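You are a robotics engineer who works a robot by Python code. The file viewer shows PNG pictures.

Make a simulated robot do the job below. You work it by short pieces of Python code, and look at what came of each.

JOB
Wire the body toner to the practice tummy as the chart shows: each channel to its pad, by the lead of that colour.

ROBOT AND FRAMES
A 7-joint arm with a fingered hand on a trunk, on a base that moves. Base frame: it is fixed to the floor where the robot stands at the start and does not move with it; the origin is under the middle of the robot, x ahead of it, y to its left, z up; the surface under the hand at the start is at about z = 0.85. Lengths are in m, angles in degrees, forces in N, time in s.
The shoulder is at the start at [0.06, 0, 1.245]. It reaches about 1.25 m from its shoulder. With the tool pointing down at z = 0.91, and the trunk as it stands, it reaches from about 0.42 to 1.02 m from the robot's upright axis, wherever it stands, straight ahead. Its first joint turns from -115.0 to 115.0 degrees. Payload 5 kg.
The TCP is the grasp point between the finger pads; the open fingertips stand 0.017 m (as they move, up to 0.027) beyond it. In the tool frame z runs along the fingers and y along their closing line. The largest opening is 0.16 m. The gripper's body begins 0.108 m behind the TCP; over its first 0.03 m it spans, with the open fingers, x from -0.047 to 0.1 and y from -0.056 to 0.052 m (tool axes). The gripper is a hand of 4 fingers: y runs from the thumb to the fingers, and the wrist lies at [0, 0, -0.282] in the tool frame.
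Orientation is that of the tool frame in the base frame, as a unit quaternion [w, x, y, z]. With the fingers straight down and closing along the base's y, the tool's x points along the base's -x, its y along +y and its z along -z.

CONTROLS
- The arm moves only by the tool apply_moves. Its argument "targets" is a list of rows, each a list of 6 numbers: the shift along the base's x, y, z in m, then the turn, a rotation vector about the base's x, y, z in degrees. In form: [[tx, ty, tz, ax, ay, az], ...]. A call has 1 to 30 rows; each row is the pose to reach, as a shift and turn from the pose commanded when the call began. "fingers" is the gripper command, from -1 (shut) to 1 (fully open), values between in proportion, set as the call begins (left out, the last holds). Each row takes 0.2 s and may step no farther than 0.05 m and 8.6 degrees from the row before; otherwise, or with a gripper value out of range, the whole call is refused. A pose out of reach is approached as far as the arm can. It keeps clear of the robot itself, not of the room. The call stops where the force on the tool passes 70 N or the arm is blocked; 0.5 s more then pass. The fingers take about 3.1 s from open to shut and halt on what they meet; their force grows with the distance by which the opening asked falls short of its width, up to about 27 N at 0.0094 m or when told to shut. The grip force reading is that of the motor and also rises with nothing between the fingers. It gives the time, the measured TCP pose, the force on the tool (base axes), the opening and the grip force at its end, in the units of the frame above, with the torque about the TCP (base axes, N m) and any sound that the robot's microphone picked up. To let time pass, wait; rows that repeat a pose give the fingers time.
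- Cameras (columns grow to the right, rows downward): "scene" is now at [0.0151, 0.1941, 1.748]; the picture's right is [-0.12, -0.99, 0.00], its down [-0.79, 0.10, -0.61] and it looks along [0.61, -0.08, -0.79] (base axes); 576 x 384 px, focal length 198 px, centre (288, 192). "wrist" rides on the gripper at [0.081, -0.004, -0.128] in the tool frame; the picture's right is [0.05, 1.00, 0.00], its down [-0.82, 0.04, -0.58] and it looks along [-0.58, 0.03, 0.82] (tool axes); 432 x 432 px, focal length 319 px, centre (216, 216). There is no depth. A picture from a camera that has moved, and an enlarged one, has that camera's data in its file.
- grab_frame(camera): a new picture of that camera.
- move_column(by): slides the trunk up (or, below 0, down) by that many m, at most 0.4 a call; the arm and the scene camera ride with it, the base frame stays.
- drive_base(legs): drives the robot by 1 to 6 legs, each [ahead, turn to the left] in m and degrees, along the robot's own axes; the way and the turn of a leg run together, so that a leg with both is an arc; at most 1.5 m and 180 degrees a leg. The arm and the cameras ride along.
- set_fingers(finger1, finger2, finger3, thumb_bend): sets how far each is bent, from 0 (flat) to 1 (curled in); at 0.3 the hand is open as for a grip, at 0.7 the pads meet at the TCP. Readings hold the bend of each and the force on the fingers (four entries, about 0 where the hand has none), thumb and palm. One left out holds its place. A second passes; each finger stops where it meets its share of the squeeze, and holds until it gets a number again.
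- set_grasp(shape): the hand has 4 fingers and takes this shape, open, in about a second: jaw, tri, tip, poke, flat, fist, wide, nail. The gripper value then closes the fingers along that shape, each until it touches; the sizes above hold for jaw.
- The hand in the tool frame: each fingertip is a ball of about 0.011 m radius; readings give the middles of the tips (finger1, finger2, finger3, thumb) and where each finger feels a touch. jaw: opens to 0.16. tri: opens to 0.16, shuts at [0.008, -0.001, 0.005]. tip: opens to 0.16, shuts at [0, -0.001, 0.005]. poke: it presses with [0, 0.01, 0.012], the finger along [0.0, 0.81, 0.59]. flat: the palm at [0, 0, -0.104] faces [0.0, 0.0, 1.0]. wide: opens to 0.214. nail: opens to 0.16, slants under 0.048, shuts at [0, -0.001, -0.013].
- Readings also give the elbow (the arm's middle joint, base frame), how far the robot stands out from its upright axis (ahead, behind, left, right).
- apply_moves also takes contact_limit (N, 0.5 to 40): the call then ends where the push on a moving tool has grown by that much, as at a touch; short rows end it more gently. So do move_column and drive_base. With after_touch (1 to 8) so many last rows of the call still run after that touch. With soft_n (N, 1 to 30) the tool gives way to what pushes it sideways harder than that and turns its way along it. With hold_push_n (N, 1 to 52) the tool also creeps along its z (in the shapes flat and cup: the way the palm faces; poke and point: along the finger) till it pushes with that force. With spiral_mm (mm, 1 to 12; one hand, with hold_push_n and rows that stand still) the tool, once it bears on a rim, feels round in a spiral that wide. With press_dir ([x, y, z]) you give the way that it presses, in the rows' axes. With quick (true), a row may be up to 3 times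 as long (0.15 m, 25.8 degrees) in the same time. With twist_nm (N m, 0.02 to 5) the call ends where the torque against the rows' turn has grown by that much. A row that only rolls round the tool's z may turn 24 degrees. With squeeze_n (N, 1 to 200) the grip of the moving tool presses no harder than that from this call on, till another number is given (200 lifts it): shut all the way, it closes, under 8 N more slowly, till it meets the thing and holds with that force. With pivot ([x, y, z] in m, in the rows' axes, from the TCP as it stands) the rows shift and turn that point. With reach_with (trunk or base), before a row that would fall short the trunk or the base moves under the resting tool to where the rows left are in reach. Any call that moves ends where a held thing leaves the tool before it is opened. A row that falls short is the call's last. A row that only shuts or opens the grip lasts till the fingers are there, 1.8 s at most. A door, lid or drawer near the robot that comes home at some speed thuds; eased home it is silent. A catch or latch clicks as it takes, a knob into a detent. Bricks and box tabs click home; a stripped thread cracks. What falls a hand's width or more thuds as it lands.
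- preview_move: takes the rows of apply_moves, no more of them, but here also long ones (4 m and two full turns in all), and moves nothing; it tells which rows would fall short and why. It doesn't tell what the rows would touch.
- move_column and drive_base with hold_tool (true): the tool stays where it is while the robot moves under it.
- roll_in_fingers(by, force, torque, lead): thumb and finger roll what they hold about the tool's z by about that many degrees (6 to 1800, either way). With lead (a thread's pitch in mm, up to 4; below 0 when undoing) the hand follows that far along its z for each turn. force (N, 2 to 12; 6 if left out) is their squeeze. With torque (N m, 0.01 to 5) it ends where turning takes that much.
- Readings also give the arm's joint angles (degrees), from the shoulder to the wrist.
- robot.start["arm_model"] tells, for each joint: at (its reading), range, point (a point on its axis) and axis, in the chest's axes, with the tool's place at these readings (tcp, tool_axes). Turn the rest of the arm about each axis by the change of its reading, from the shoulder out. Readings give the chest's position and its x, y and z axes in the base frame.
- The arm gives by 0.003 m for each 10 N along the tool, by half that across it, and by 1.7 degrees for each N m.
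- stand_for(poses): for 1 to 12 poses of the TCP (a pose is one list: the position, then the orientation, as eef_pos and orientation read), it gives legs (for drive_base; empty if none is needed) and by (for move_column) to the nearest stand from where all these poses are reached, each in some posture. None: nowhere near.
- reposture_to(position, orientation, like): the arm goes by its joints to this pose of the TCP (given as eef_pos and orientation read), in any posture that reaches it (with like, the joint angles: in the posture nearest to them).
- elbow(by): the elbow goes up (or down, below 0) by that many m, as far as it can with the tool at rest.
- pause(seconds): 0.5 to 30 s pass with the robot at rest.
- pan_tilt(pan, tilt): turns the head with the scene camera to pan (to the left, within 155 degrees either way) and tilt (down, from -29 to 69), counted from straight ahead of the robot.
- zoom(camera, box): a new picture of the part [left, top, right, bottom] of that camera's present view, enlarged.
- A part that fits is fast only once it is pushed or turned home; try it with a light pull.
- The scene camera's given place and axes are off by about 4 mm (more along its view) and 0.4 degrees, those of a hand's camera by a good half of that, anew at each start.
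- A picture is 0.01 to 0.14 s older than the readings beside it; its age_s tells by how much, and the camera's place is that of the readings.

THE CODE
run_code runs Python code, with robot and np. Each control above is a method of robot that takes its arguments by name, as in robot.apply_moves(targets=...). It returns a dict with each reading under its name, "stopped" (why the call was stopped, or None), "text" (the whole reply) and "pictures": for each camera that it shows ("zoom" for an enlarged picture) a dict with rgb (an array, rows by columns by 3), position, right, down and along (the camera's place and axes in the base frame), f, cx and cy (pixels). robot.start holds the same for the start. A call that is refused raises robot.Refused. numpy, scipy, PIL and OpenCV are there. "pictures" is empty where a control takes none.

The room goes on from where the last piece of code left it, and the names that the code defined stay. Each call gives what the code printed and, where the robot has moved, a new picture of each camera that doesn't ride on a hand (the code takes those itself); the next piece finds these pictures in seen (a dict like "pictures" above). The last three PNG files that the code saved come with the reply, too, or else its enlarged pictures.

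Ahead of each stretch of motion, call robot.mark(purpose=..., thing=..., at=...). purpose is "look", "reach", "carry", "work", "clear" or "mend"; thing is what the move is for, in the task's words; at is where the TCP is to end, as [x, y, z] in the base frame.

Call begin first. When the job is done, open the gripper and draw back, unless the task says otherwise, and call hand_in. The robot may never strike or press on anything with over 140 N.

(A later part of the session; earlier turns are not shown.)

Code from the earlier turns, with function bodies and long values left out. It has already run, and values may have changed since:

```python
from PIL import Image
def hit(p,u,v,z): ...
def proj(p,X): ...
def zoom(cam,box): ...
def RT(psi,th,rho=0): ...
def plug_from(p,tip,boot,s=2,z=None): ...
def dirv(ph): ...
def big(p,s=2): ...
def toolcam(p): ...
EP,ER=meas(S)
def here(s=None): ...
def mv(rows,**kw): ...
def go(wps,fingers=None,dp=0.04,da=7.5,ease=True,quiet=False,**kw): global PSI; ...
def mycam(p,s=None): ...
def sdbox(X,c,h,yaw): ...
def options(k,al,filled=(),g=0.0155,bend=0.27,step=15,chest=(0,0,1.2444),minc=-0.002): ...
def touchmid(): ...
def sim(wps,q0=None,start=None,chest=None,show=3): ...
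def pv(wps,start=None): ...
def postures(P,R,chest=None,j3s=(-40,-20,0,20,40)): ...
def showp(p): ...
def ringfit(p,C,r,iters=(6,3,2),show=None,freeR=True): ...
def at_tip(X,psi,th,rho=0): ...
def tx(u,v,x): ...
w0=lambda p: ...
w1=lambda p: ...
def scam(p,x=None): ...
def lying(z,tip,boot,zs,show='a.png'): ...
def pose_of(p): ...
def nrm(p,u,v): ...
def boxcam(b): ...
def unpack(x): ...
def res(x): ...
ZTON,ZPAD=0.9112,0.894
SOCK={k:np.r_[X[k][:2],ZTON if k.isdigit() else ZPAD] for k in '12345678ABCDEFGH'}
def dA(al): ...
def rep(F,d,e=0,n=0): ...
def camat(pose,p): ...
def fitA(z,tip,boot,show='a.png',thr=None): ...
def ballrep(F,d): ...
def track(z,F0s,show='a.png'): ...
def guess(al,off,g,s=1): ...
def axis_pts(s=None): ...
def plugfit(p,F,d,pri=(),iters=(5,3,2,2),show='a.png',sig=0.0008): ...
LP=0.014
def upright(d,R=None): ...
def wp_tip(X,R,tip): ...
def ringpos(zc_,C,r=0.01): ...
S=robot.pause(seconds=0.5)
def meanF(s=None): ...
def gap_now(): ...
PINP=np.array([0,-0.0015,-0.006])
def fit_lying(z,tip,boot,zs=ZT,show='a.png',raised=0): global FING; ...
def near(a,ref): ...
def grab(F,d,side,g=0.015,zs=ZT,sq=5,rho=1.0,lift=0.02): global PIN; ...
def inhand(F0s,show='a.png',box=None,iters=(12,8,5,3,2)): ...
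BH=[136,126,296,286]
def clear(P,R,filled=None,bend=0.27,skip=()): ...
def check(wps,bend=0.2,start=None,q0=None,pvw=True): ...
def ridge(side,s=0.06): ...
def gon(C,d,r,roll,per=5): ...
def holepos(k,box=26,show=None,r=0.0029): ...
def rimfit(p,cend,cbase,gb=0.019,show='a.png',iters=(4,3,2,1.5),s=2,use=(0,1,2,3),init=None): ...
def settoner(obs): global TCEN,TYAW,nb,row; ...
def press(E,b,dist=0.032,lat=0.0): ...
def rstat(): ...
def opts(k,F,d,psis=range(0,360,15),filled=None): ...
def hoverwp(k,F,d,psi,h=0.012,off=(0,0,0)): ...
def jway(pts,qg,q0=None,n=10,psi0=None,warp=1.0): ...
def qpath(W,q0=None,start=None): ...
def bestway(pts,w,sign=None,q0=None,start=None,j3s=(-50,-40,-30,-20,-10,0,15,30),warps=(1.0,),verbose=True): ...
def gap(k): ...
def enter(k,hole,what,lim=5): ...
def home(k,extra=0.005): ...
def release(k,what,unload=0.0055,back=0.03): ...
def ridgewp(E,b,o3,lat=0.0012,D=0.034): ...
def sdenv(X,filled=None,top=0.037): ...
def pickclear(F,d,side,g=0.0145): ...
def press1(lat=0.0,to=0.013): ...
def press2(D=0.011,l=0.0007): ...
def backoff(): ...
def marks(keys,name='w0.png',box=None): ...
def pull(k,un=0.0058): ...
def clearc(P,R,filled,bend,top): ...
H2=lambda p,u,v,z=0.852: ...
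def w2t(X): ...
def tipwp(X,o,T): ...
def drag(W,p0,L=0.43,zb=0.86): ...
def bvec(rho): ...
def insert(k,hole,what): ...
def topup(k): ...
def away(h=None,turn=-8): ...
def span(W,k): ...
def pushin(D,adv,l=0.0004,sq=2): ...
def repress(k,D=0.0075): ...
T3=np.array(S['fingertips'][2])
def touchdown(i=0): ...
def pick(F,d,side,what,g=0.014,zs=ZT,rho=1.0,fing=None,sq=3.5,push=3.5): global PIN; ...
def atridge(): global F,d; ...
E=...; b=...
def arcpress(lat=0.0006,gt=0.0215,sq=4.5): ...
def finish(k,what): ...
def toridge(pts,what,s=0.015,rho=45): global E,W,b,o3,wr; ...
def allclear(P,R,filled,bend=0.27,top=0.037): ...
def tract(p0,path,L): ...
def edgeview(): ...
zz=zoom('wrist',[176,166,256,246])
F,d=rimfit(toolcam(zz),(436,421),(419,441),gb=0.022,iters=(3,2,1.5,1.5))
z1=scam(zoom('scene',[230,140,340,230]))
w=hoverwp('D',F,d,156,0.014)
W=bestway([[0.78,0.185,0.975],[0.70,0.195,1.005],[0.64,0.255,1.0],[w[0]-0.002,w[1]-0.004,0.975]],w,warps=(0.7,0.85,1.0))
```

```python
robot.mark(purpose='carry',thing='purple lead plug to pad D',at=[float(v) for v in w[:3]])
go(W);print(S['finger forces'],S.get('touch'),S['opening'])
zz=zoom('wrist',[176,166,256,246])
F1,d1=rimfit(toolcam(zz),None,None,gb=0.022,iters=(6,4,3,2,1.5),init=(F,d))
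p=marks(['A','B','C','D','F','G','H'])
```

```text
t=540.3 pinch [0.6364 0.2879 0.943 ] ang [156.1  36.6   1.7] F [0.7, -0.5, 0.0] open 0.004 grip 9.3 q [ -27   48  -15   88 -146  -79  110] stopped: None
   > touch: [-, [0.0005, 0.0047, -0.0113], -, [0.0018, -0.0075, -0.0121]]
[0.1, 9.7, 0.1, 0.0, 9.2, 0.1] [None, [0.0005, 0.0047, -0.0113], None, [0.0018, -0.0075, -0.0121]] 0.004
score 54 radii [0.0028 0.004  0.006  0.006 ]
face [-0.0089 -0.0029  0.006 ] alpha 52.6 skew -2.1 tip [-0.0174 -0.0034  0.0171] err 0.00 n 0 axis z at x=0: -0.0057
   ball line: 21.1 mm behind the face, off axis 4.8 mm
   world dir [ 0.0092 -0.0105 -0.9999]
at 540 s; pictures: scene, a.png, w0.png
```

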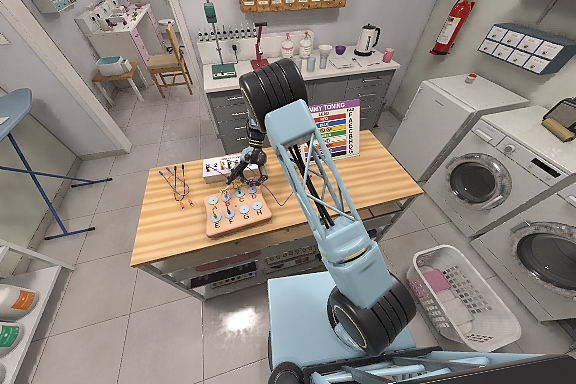

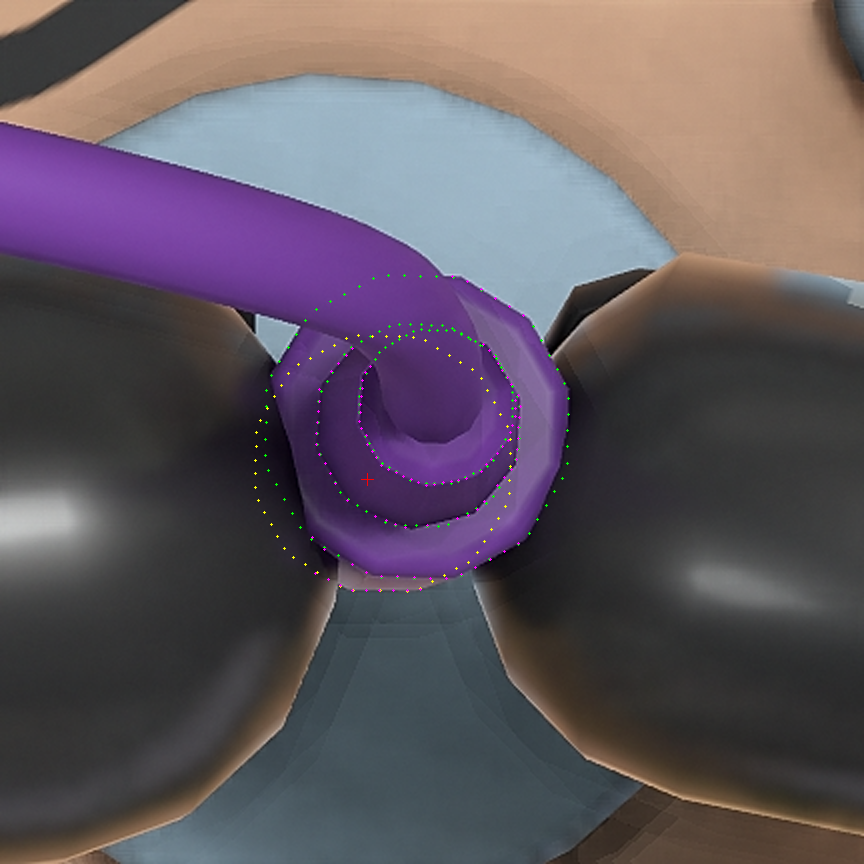

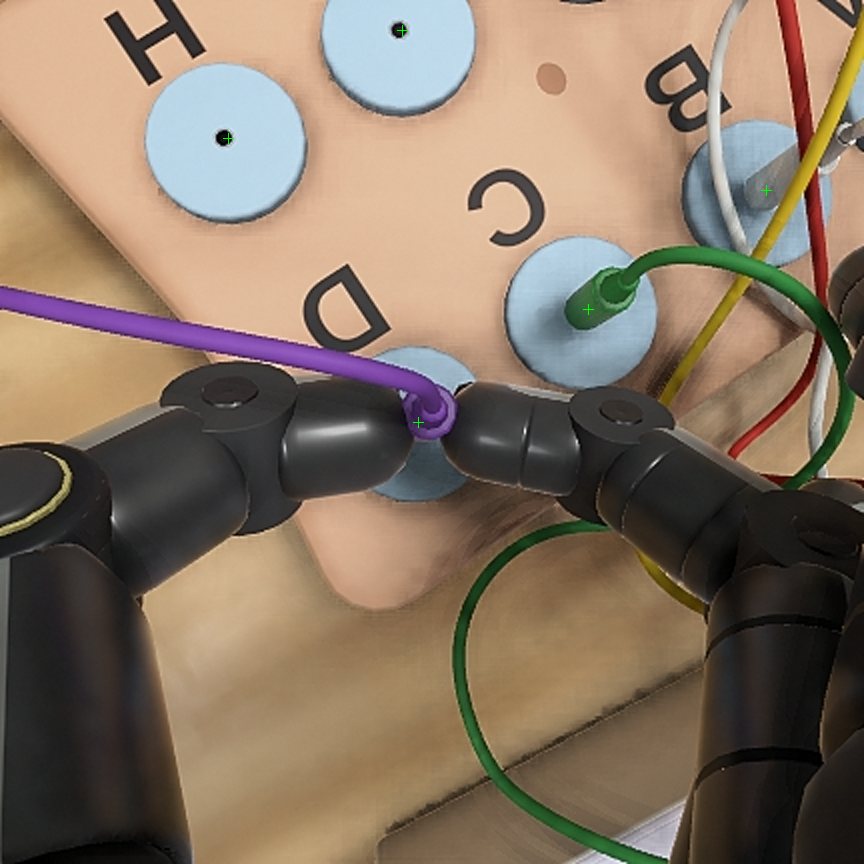

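```python
F,d=F1,d1
offs=[hit(p,u/2,v/2,ZPAD)-SOCK[k] for k,u,v in (('G',399.5,30),('H',224,138))];print(np.round(np.array(offs)*1000,1))
off=np.mean(offs,0);off[2]=0
if insert('D',SOCK['D']+off,'purple lead plug into pad D'): finish('D','purple lead plug in pad D')
p=marks(['D'])
z1=scam(zoom('scene',[230,140,340,230]));Image.fromarray(big(z1)).save('s1.png')
```

```text
[[-0.4 -0.9  0. ]
 [-0.5 -1.2  0. ]]
tip off [0.2 0.  4.4]
stopped face above 5.3 mm side [0.3 0.6] F [1.2, -0.8, -0.1] [0.0, 17.1, 0.1, 0.1, 17.1, 0.0] [None, [0.0002, 0.004, -0.0095], None, [0.0013, -0.0074, -0.0086]] False
stopped face above -0.3 F [0.9, -0.8, 1.4] snap True
pressed [-2.17 -0.73 16.75] face above -1.2 False [0.1, 25.2, 0.0, 0.1, 25.9, 0.0] [None, [-0.0014, 0.0037, -0.007], None, [0.0007, -0.0068, -0.0073]] [0.27, 0.74, 0.16, 0.59]
pull from -0.4 N: stopped in row 2: the force on the tool changed by as much as was asked; the commanded pose now lies on the row's line, as far along as the tool got [0.2, -1.6, 0.0] rose 1.2
open 0.023 [-0.5, 0.6, -1.2] [0.0, 0.1, 0.0, 0.0, 0.1, 0.0]
at 550 s; pictures: scene, w0.png, s1.png
```

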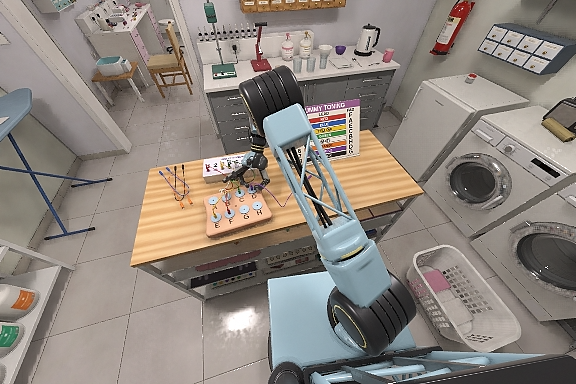

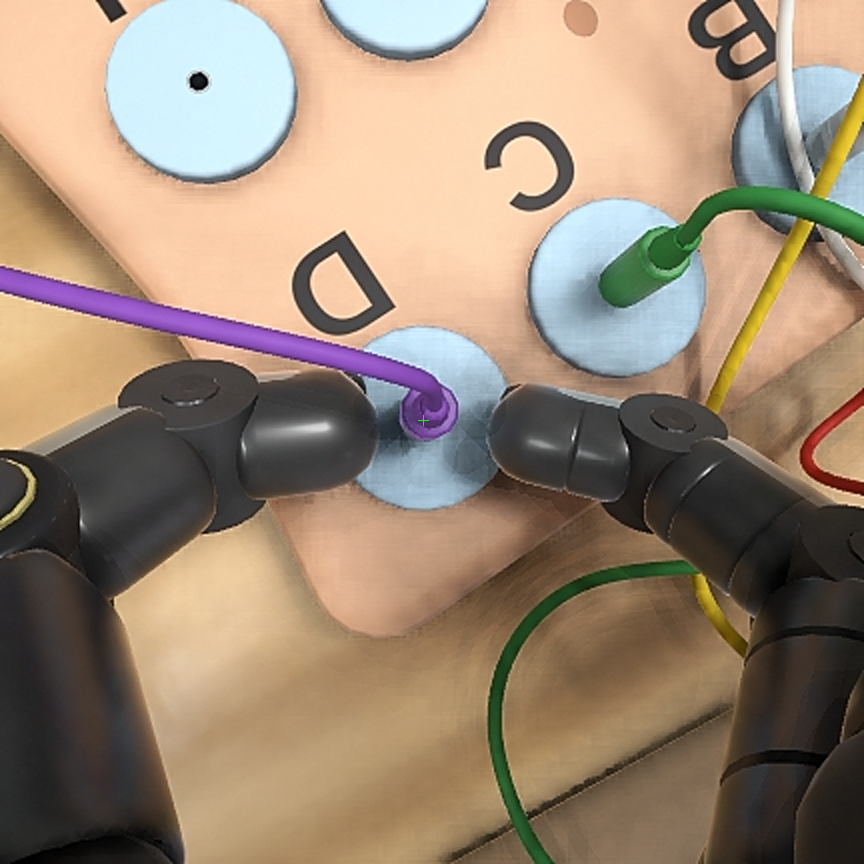

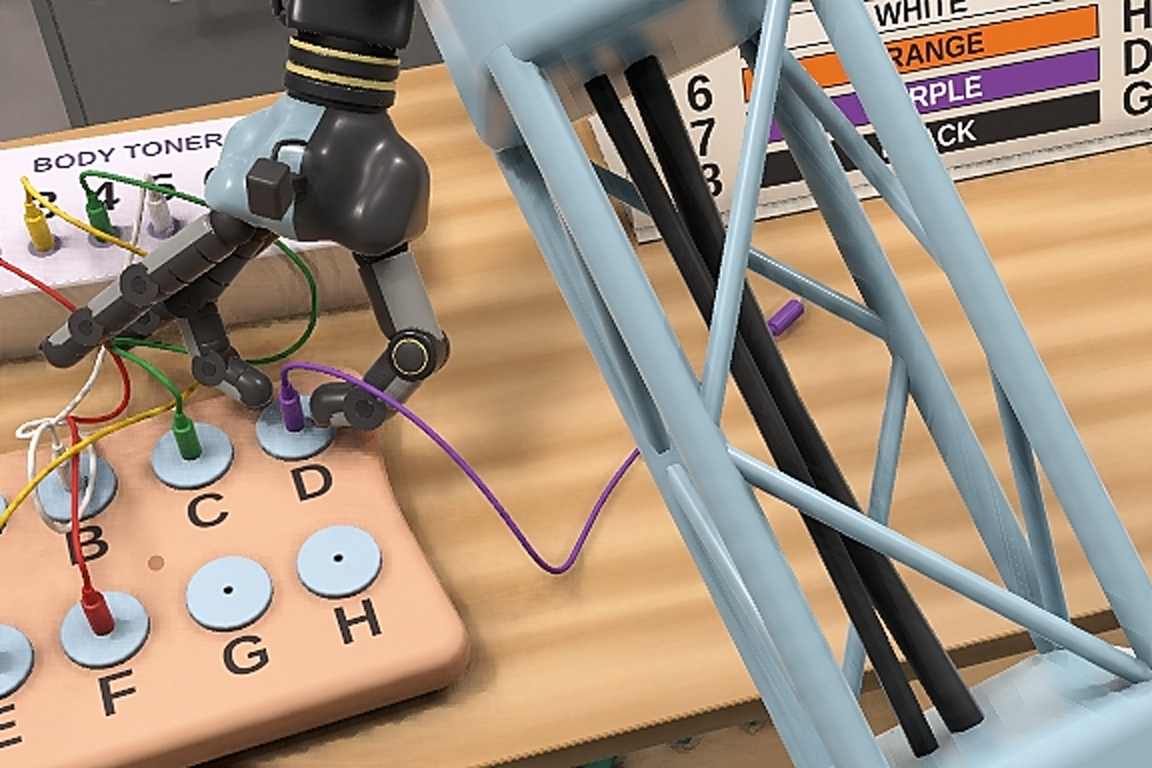

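```python
z2=scam(zoom('scene',[290,160,335,200]));Image.fromarray(big(z2)).save('s2.png')
a_=H2(z1,800,306,0.856);b_=H2(z1,776,329,0.856);print(a_,b_,np.linalg.norm(a_-b_),np.degrees(np.arctan2(*(a_-b_)[[1,0]])))
```

```text
[ 0.7189 -0.0257  0.856 ] [ 0.7016 -0.0069  0.856 ] 0.025607811191713084 -47.50977057986919
at 550 s; pictures: s2.png
```

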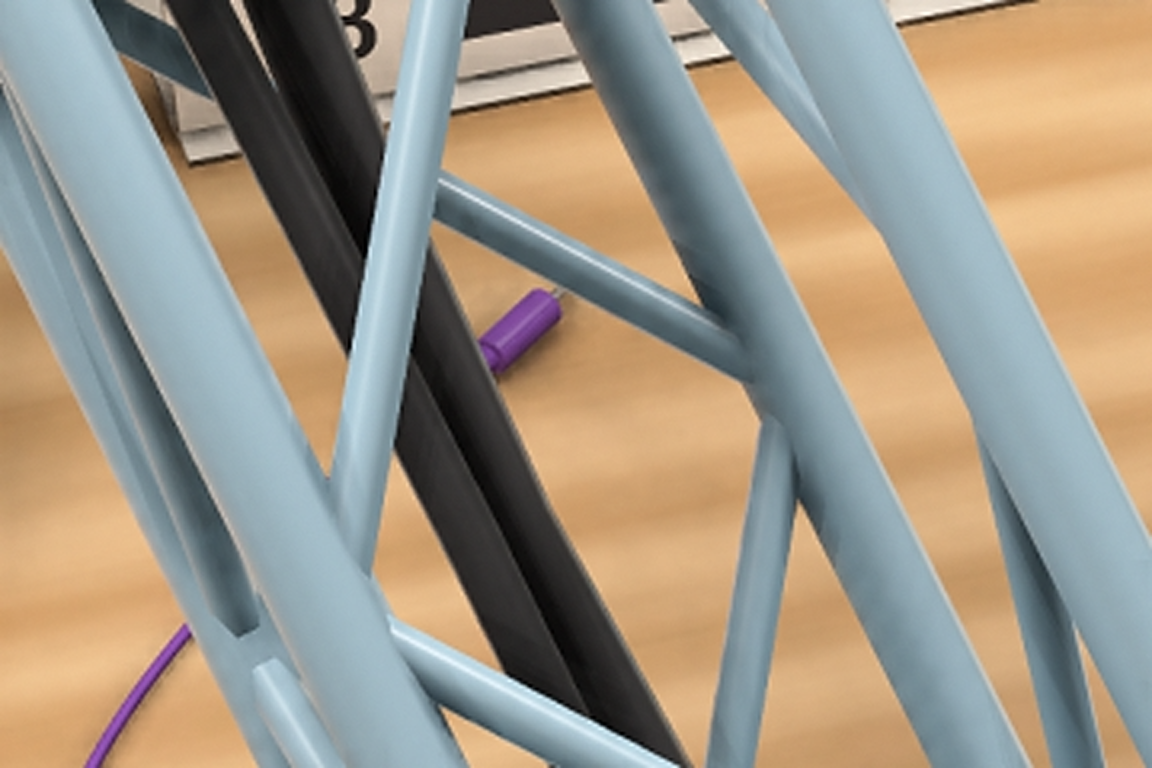

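```python
a_=H2(z2,548,305,0.856);b_=H2(z2,492,356,0.856);ph=np.degrees(np.arctan2(*(a_-b_)[[1,0]]));print(a_,b_,np.linalg.norm(a_-b_),ph)
print(pickclear(a_,dirv(ph),-1))
for u,v in ((188,165),(560,92),(1030,3)): print(H2(z2,u,v,0.85))
for u,v in ((638,452),(600,510),(558,572),(520,530)): print(H2(z1,u,v))
for dph in (0,10,20,30): print(dph,pickclear(a_,dirv(ph+dph),-1))
```

```text
[ 0.7188 -0.0246  0.856 ] [ 0.7018 -0.0052  0.856 ] 0.02573522150390205 -48.81751634362581
[(-0.0278, 'f3/chart'), (-0.0142, 'f3/chart')]
[0.7926 0.0676 0.85  ]
[ 0.8083 -0.0469  0.85  ]
[ 0.8276 -0.1968  0.85  ]
[0.6191 0.0925 0.852 ]
[0.5797 0.1205 0.852 ]
[0.54   0.1495 0.852 ]
[0.5716 0.168  0.852 ]
0 [(-0.0278, 'f3/chart'), (-0.0142, 'f3/chart')]
10 [(-0.0169, 'f3/chart'), (-0.0056, 'f3/chart')]
20 [(-0.003, 'f3/chart'), (0.0053, 'f3/chart')]
30 [(0.0133, 'f3/chart'), (0.0184, 'f3/chart')]
at 550 s; pictures: none, as the robot has not moved
```

```python
PIN=PINP;h=here();bk=-ER[:,2]
K=np.array([0.668,0.036]);w=[K[0],K[1],0.885,158,0,0.5]
W=[list(h[:3]+bk*0.025)+list(h[3:]),list(h[:3]+bk*0.065+[0,0,0.015])+[157,30,4],[0.685,0.17,0.985,157,16,6],[0.675,0.07,0.945,158,4,3],w]
print(np.round(qpath(W)[0][::2]).astype(int))
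if check(W,bend=0.02):
    robot.mark(purpose='reach',thing='purple lead (cord behind its free plug)',at=[float(K[0]),float(K[1]),0.855])
    go(W)
p=marks([])
z1=scam(zoom('scene',[230,140,340,230]));Image.fromarray(big(z1)).save('s1.png')
```

```text
[[ -27   50  -15   87 -144  -78  108]
 [ -27   46  -17   86 -147  -79  109]
 [ -26   40  -20   93 -150  -69  104]
 [ -25   35  -24  100 -152  -59  100]
 [ -25   34  -26  108 -154  -47   95]
 [ -23   38  -25  112 -152  -36   92]]
clear min (0.0188, 'f2/plugD') at row 1 of 10 end (0.0339, 'f1/table') | q end [ -23   38  -25  112 -152  -36   92] max dq 6.0 ik err 0.0000 elbow [0.38 0.12 1.51]
[  0.668   0.036   0.885 158.      0.      0.5  ] 10 rows: every row is in reach
t=552.6 pinch [0.6676 0.0359 0.8852] ang [157.9   0.1   0.4] F [-0.1, 0.4, -0.1] open 0.0228 grip 0.0 q [ -31   41  -35  112 -143  -39   84] stopped: None
at 553 s; pictures: scene, w0.png, s1.png
```

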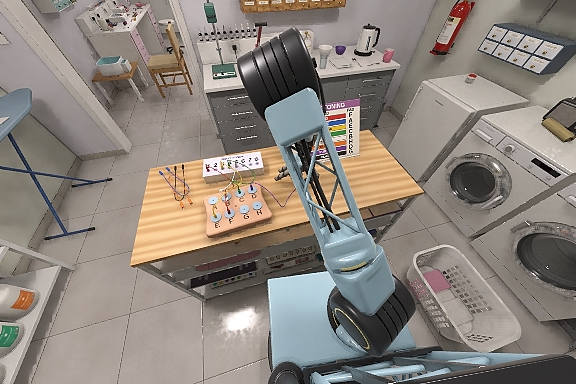

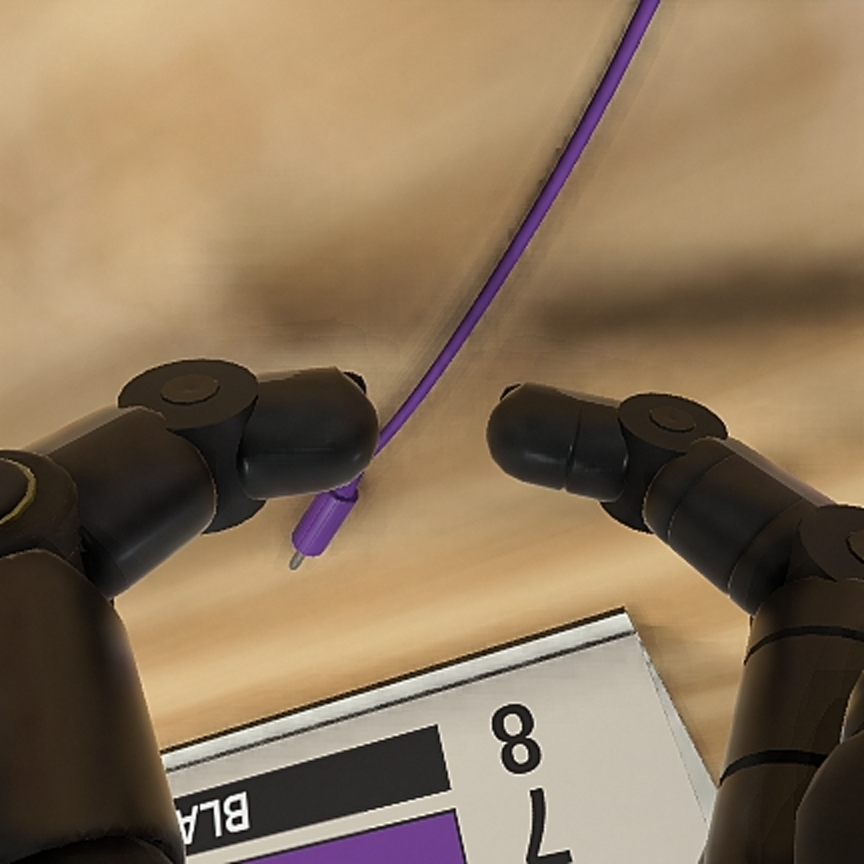

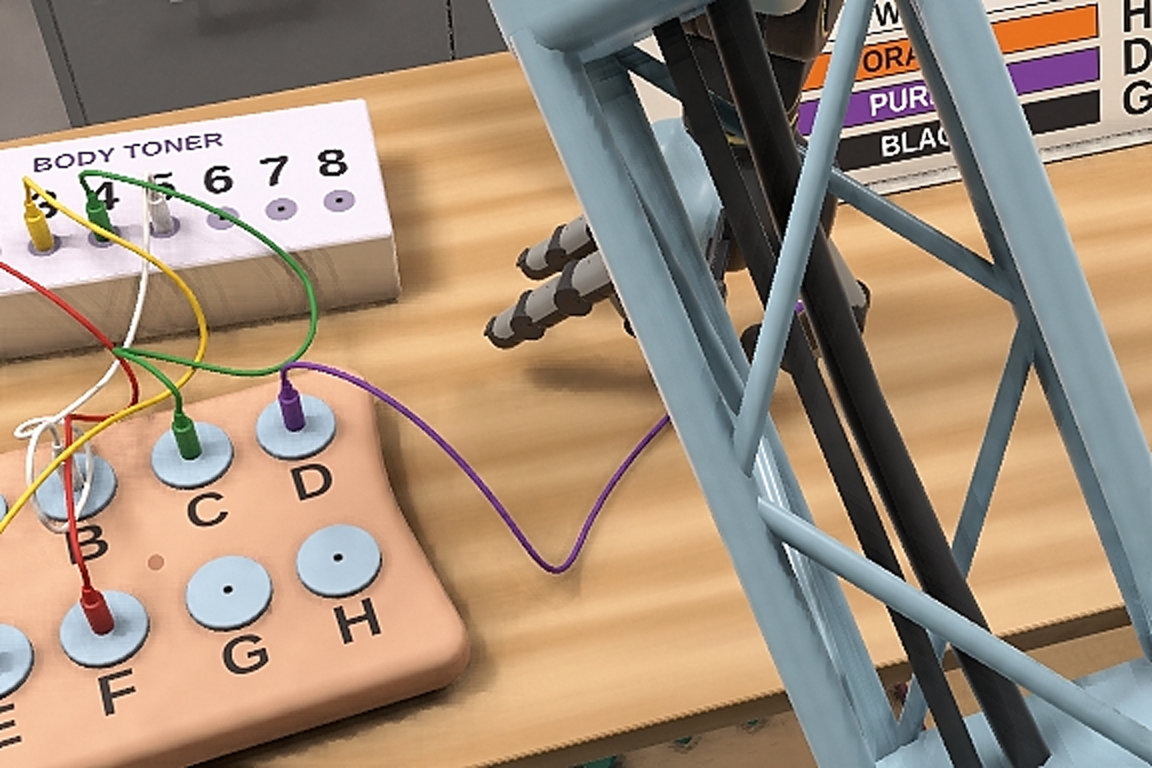

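```python
Cp=np.array([H2(p,u,v,0.8525) for u,v in ((650,0),(560,175),(500,275),(450,350),(410,408),(380,445))]);print(Cp[:,:2].round(3))
print(plug_from(p,(292,570),(360,472)))
K=Cp[3]*0.7+Cp[2]*0.3;print(K)
go([[K[0],K[1],0.864,160,0,0.3]],dp=0.015,quiet=True)
mv([[0,0,-0.002*k] for k in range(1,8)],contact_limit=1.5);print('down',here()[:3],S['finger forces'],bool(S['stopped']))
h=here();v=dirv(218)*0.085
Wd=[[h[0]+v[0]*f,h[1]+v[1]*f,h[2]+0.0003,160+8*f,0,0.3] for f in (0.5,1)]
robot.mark(purpose='work',thing='slide the purple plug away from the chart',at=[float(x) for x in Wd[-1][:3]])
go(Wd,dp=0.02);print(S['finger forces'])
p=marks([])
```

```text
[[0.61  0.102]
 [0.636 0.078]
 [0.655 0.059]
 [0.67  0.041]
 [0.684 0.024]
 [0.693 0.012]]
(array([ 0.7208, -0.0238,  0.856 ]), np.float64(309.6360153843117), np.float64(0.04876724442661239))
[0.6656 0.046  0.8525]
down [0.6653 0.047  0.8538] [0.0, 0.8, 0.0, 0.0, 0.2, 0.0] True
t=557.0 pinch [ 0.5988 -0.0062  0.8541] ang [167.9  -0.    0.5] F [0.3, 0.6, 0.1] open 0.024 grip 0.0 q [ -24   38  -30  122 -140  -30   66] stopped: None
[0.0, 0.0, 0.1, 0.1, 0.1, 0.0]
at 557 s; pictures: scene, w0.png
```

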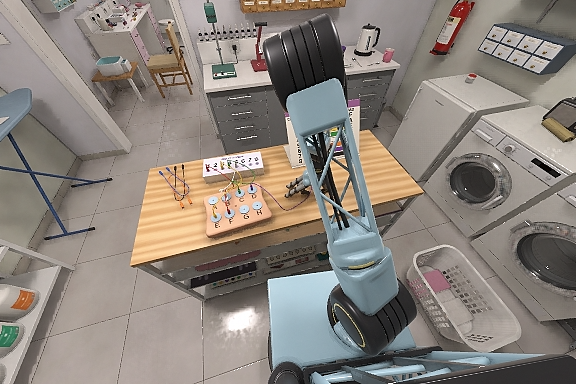

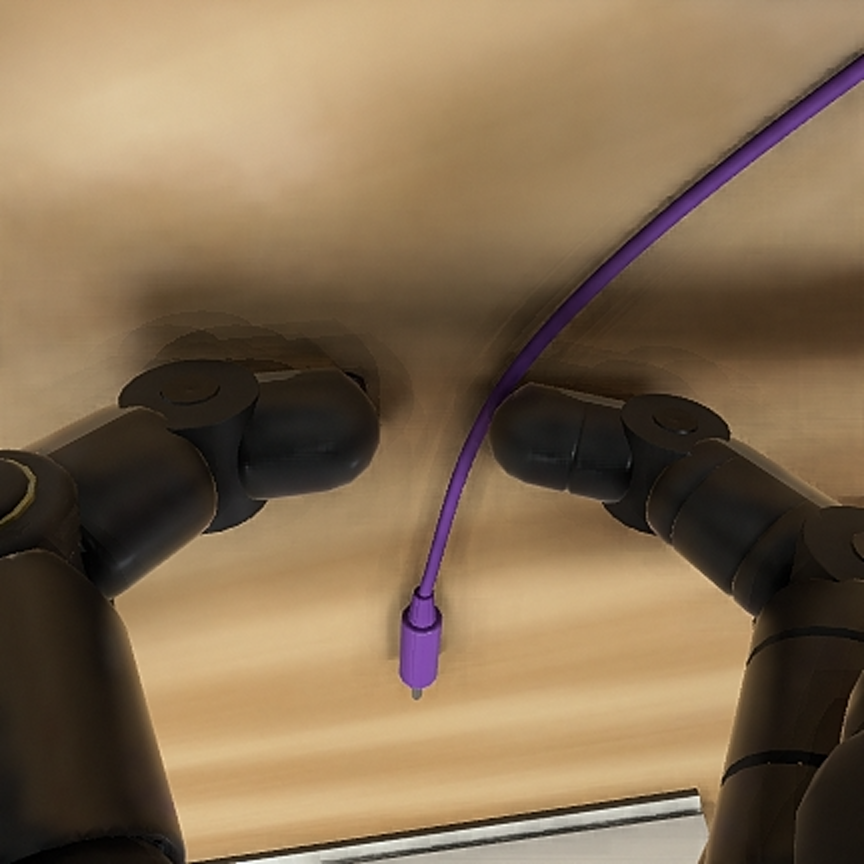

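```python
f_,ph,L=plug_from(p,(416,698),(425,594));print(f_,ph,L,pickclear(f_,dirv(ph),-1))
G=f_-dirv(ph)*0.014;h=here();y=ER[:,1]
W=[list(h[:3]+y*0.009+[0.002,0,0.003])+list(h[3:]),list(h[:3]+y*0.011+[0.015,0,0.025])+list(h[3:]),[G[0],G[1],0.892,near(ph+180,h[3]),0,1]]
if check(W,bend=0.02):
    robot.mark(purpose='reach',thing='purple lead, free plug',at=[float(G[0]),float(G[1]),0.855])
    go(W,dp=0.025)
z=mycam(zoom('wrist',[136,96,296,256]));Image.fromarray(big(z)).save('w0.png')
print(proj(z,f_+dirv(ph)*LP)*2,proj(z,f_-dirv(ph)*0.036)*2)
```

```text
[ 0.6899 -0.0246  0.856 ] 347.2607580596601 0.04928089758990353 [(0.0515, 'f3/chart'), (0.0546, 'f3/chart')]
clear min (0.027, 'f1/table') at row 1 of 3 end (0.042, 'f1/table') | q end [ -24   40  -34  111 -144  -40   70] max dq 5.0 ik err 0.0000 elbow [0.39 0.12 1.5 ]
[  0.676  -0.021   0.892 167.261   0.      1.   ] 3 rows: every row is in reach
t=558.9 pinch [ 0.676  -0.0219  0.8925] ang [167.3  -0.1   1. ] F [-0.4, 0.2, -0.1] open 0.024 grip 0.0 q [ -24   40  -34  111 -144  -40   70] stopped: None
[413.6084 629.7128] [439.4246 185.2996]
at 559 s; pictures: scene, w0.png
```

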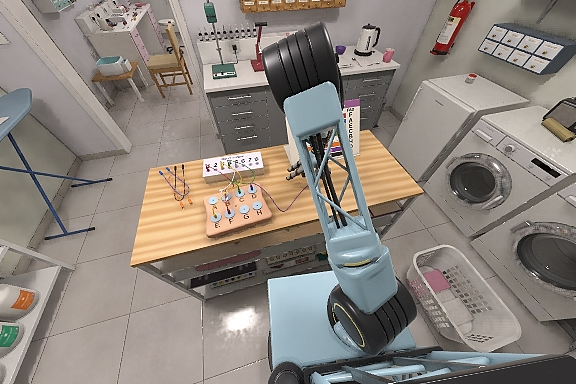

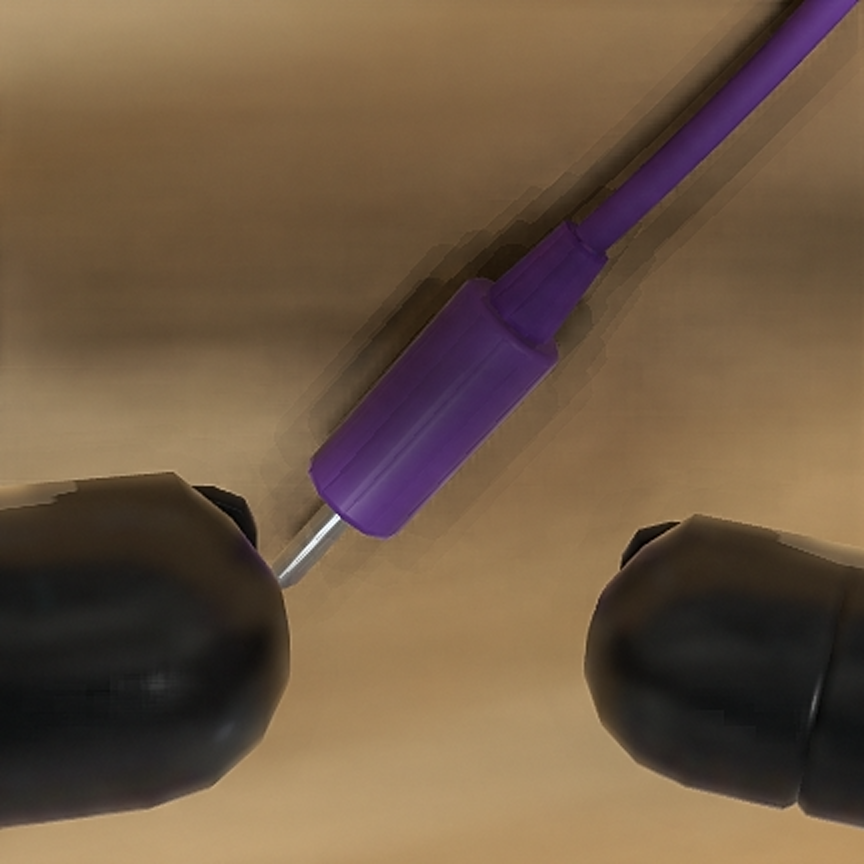

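```python
F,d,ph=fit_lying(z,(276,588),(589,240),show='b.png');print(pickclear(F,d,-1))
for dph in (0,4,8,12): print(dph,pickclear(F+dirv(ph+dph)*0.0145-d*0.0145,dirv(ph+dph),-1))
G=F-d*0.014;R=RT(ph-180,0,1);print(np.r_[G[:2],0.855]+R@(T3-PINP))
```

```text
picked [ 0.6863 -0.0307  0.856 ] 311.4 L 0.0501 fit [ 0.6852 -0.0305  0.8569] 312.7 slope -4.8 e 0.28 n 225
[(0.0061, 'f3/chart'), (0.0194, 'f3/chart')]
0 [(0.0061, 'f3/chart'), (0.0194, 'f3/chart')]
4 [(0.0095, 'f3/chart'), (0.0219, 'f3/chart')]
8 [(0.0135, 'f3/chart'), (0.0248, 'f3/chart')]
12 [(0.018, 'f3/chart'), (0.0282, 'f3/chart')]
[0.7897 0.0436 0.8656]
at 559 s; pictures: b.png
```

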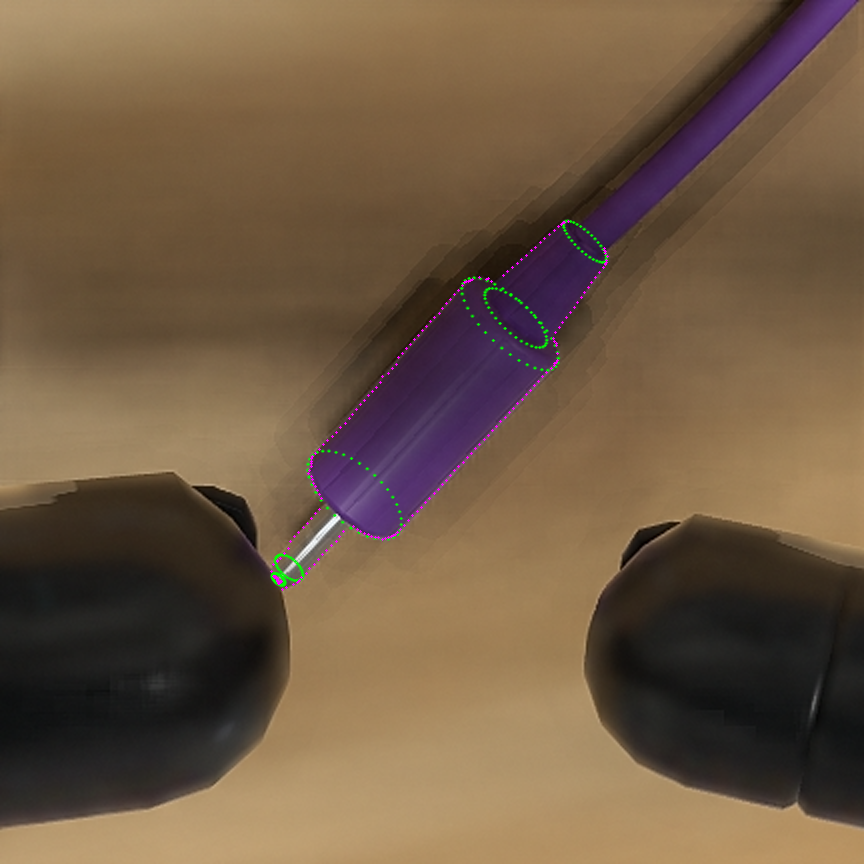

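```python
G=F-d*0.014;d2=dirv(ph+10);F2=G+d2*0.014;print(pickclear(F2,d2,-1))
F,d=pick(F2,d2,-1,'purple lead, free plug',sq=6,push=5)
```

```text
[(0.0157, 'f3/chart'), (0.0265, 'f3/chart')]
down [ 0.6753 -0.0198  0.8551] [0.0, 0.0, 0.0, 0.0, 1.7, 0.0] [None, None, None, [0.0008, -0.0238, -0.0019]] True
shut 0.0062 [2.6, 3.5, 2.6, 0.0, 3.4, 0.0] [[0.0296, 0.1152, 0.0024], [0.001, 0.0024, -0.0099], [-0.0306, 0.1143, 0.0029], [-0.0009, -0.0079, -0.0095]]
0.0054 [0.0, 4.4, 0.1, 0.0, 4.2, 0.0] [None, [0.0005, 0.0043, -0.0092], None, [-0.0007, -0.0073, -0.0088]]
face [-0.0143 -0.0037 -0.0064] alpha 0.2 skew -6.1 tip [-0.0282 -0.0052 -0.0064] err 0.20 n 157 axis z at x=0: -0.0065
   ball line: 14.6 mm behind the face, off axis 7.1 mm
at 565 s; pictures: scene, a.png
```

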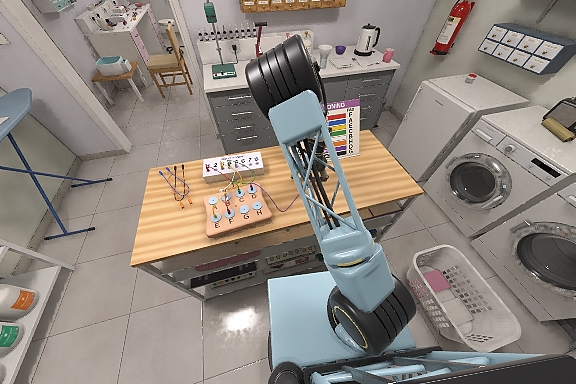

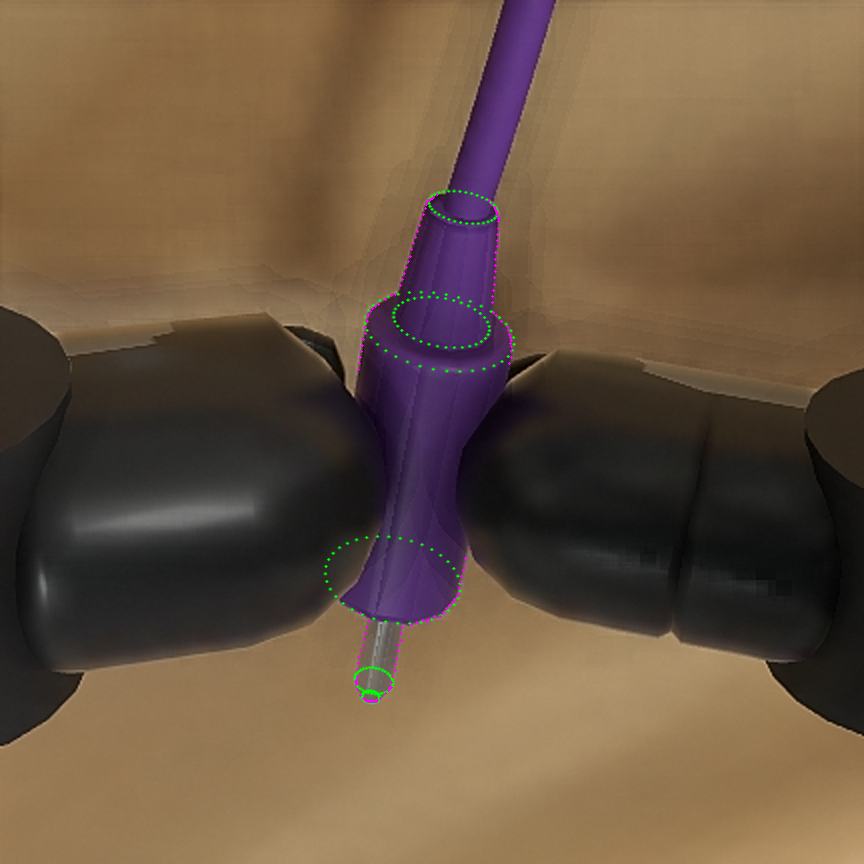

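```python
toridge([[0.675,0.02,0.925],[0.72,0.11,0.96],[0.78,0.18,0.955]],'purple lead plug to the toner edge, to seat it in the pinch')
```

```text
cost 413 aim [-41  53 -40 120 -29 -64  -2] warp 1.25 ends [-20  44 -14 120 -29 -55 -21] rows 11 max dq 15 psi 185
cost 414 aim [-49  59 -50 120 -28 -69   7] warp 1.25 ends [-21  45 -15 120 -29 -55 -20] rows 11 max dq 15 psi 185
cost 415 aim [-33  48 -30 120 -29 -60 -10] warp 1.25 ends [-19  44 -12 120 -29 -54 -22] rows 11 max dq 14 psi 185
clear min (0.0384, 'th/toner') at row 11 of 11 end (0.0384, 'th/toner') | q end [-20  44 -14 120 -29 -55 -21] max dq 15.0 ik err 0.0001 elbow [0.42 0.12 1.47]
[  0.814   0.206   0.936 184.816 -55.     45.   ] 11 rows: every row is in reach
t=568.4 pinch [0.8131 0.2049 0.9347] ang [184.4 -54.6  45.1] F [0.1, -0.5, 0.3] open 0.003 grip 6.3 q [-22  45 -16 120 -29 -55 -20] stopped: None
   > touch: [-, [-0.001, 0.0045, -0.0051], -, [-0.0031, -0.0069, -0.0034]]
[0.0, 5.0, 0.0, 0.0, 4.5, 0.0]
face [-0.0143 -0.0022  0.0025] alpha 12.9 skew 0.0 tip [-0.028  -0.0021  0.0057] err 0.33 n 133 axis z at x=0: -0.0007
   ball line: 17.6 mm behind the face, off axis 12.5 mm
lateral -0.0007
boot end b 0.0123 y -0.0006 s -0.0060
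rim b 0.0190 y -0.0006 s 0.0015
at 569 s; pictures: scene, a.png, w0.png
```

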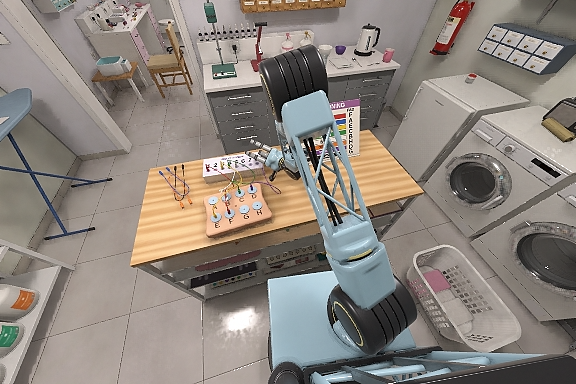

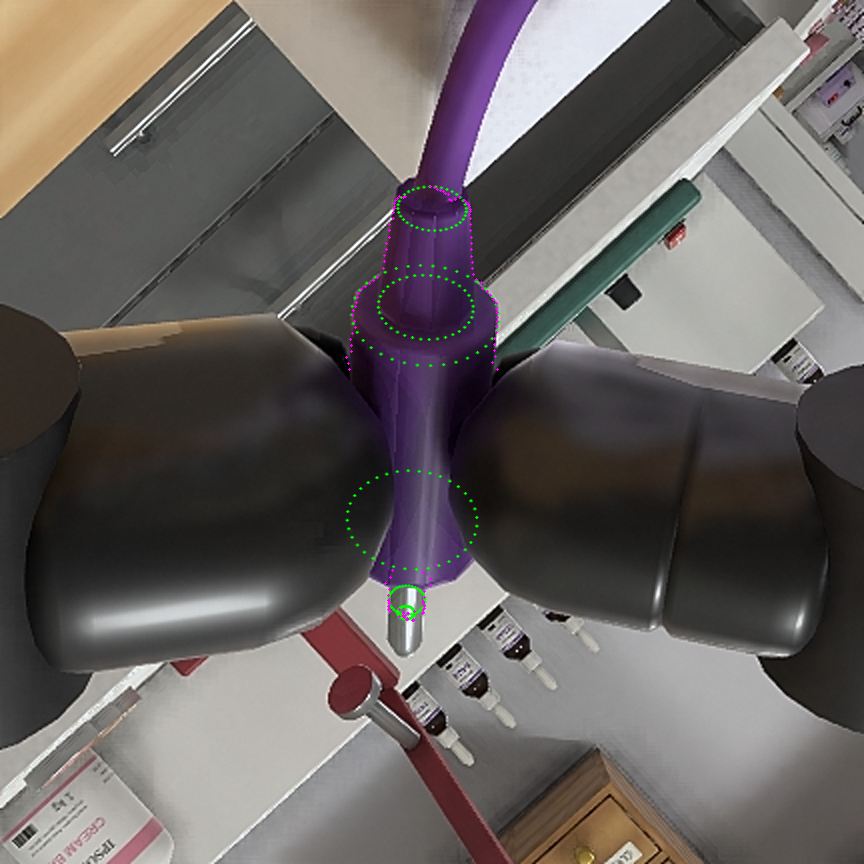

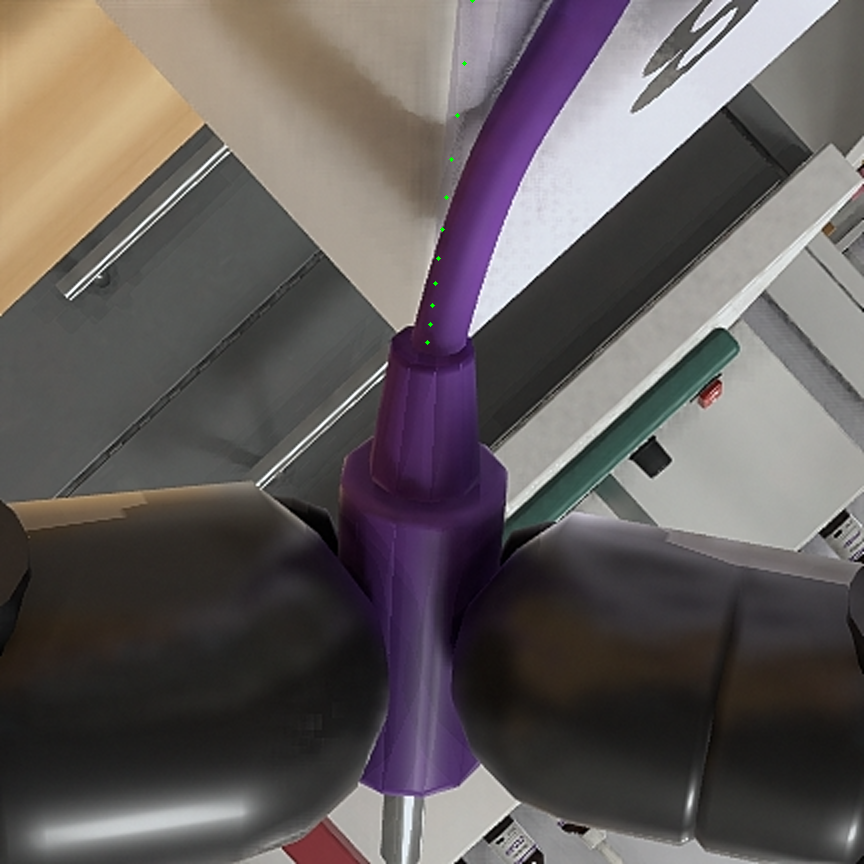

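```python
zt=toolcam(zoom('wrist',BH));best=None
for al_,of_,g_ in ((5,0.009,0.0145),(8,0.0095,0.015),(2,0.0095,0.014),(6,0.0105,0.015)):
    F0,d0=guess(al_,of_,g_,-1);r=plugfit(zt,F0,d0,(),iters=(8,5,3,2),show=None);print(np.round(proj(zt,r[0]+r[1]*LP)*2),np.round(proj(zt,r[0]-r[1]*0.036)*2),r[2:]);rep(r[0],r[1]);ballrep(r[0],r[1])
    e_=np.linalg.norm(proj(zt,r[0]+r[1]*LP)*2-[404,652])
    if best is None or e_<best[0]: best=(e_,r)
F,d,e,n=plugfit(zt,best[1][0],best[1][1],(),iters=(2,),show='a.png');rep(F,d);ballrep(F,d)
```

```text
[393. 656.] [435. 190.] (0.32436775890968383, 141)
face [-0.013  -0.003  -0.0033] alpha 5.2 skew -1.4 tip [-0.027  -0.0033 -0.0021] err 0.00 n 0 axis z at x=0: -0.0045
   ball line: 14.0 mm behind the face, off axis 9.1 mm
[402. 664.] [434. 187.] (0.2693945452358954, 140)
face [-0.0158 -0.0023  0.    ] alpha 0.9 skew -0.5 tip [-0.0298 -0.0024  0.0002] err 0.00 n 0 axis z at x=0: -0.0002
   ball line: 16.0 mm behind the face, off axis 13.3 mm
[401. 687.] [434. 176.] (0.35895551902792644, 156)
face [-0.0183 -0.0022  0.0019] alpha -9.7 skew -0.6 tip [-0.0321 -0.0024 -0.0004] err 0.00 n 0 axis z at x=0: 0.0051
   ball line: 15.5 mm behind the face, off axis 18.4 mm
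[393. 657.] [435. 190.] (0.3311366579251023, 141)
face [-0.013  -0.003  -0.0033] alpha 5.1 skew -1.4 tip [-0.027  -0.0033 -0.0021] err 0.00 n 0 axis z at x=0: -0.0045
   ball line: 14.0 mm behind the face, off axis 9.1 mm
face [-0.0131 -0.0029 -0.0033] alpha 5.1 skew -1.3 tip [-0.027  -0.0033 -0.0021] err 0.00 n 0 axis z at x=0: -0.0045
   ball line: 14.0 mm behind the face, off axis 9.1 mm
at 569 s; pictures: a.png
```

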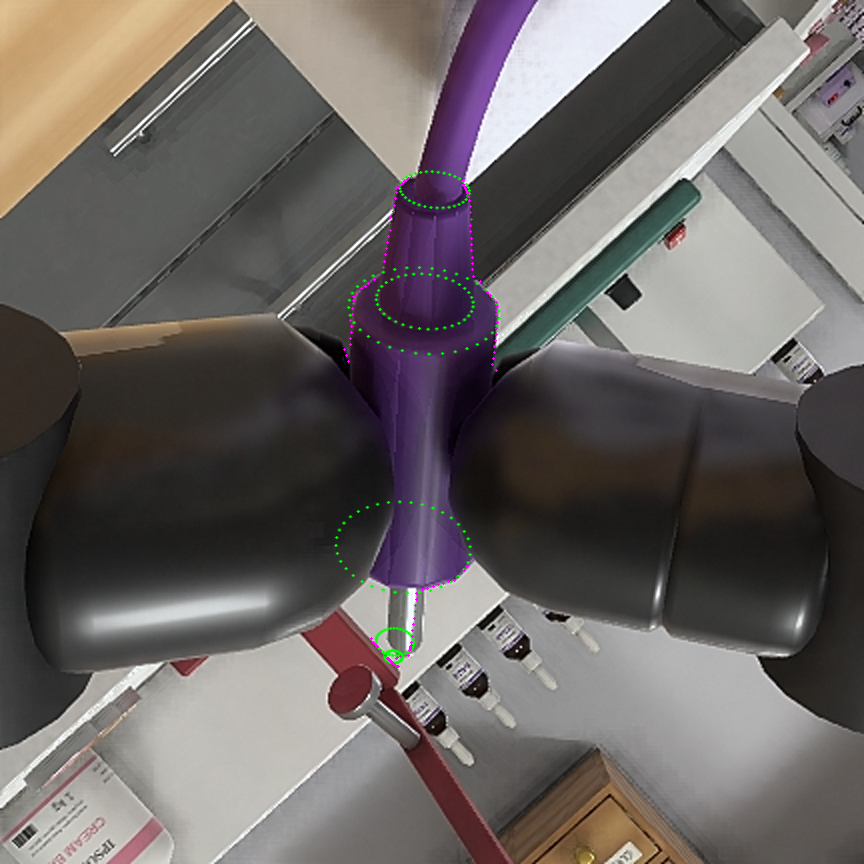

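```python
F,d=guess(7,0.0093,0.0145,-1);print(np.round(proj(zt,F+d*LP)*2),np.round(proj(zt,F-d*0.036)*2))
robot.mark(purpose='work',thing='seat the purple plug in the pinch against the toner edge',at=[float(v) for v in E+b*0.008])
arcpress(lat=0.0003)
edgeview()
```

```text
[403. 650.] [430. 196.]
angle 48 g without slip 20.2 descend 10.0..24.0 advance 9.5 side 1.2
force b 11.2 y 1.9 lateral 0.0003 from E 0.0123 [None, [0.0022, 0.005, -0.0084], None, [0.0025, -0.0074, -0.0071]] 0.0051 [0.0, 9.3, 0.0, 0.0, 6.5, 0.0]
lateral 0.0003
at 571 s; pictures: scene, w0.png
```

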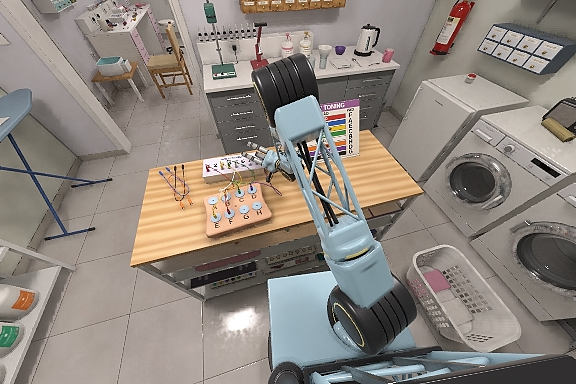

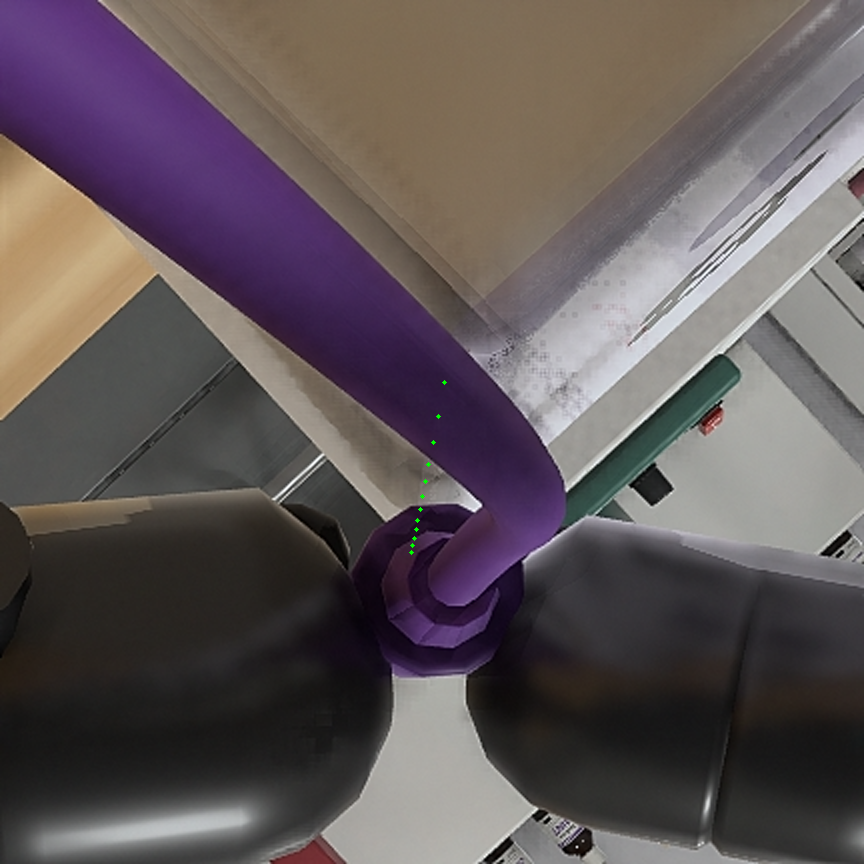

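```python
pushin(0.0052,0.0005,l=0.0004,sq=1.8)
zz=zoom('wrist',[176,166,256,246]);Image.fromarray(big(zz)).save('b.png')
```

```text
force b 9.0 y 0.6 lateral 0.0005 from E 0.0065 [None, [-0.0004, 0.0047, -0.0116], None, [0.0039, -0.0066, -0.0074]] 0.0072 [0.0, 6.1, 0.2, 0.0, 7.4, 0.0]
at 573 s; pictures: scene, b.png
```

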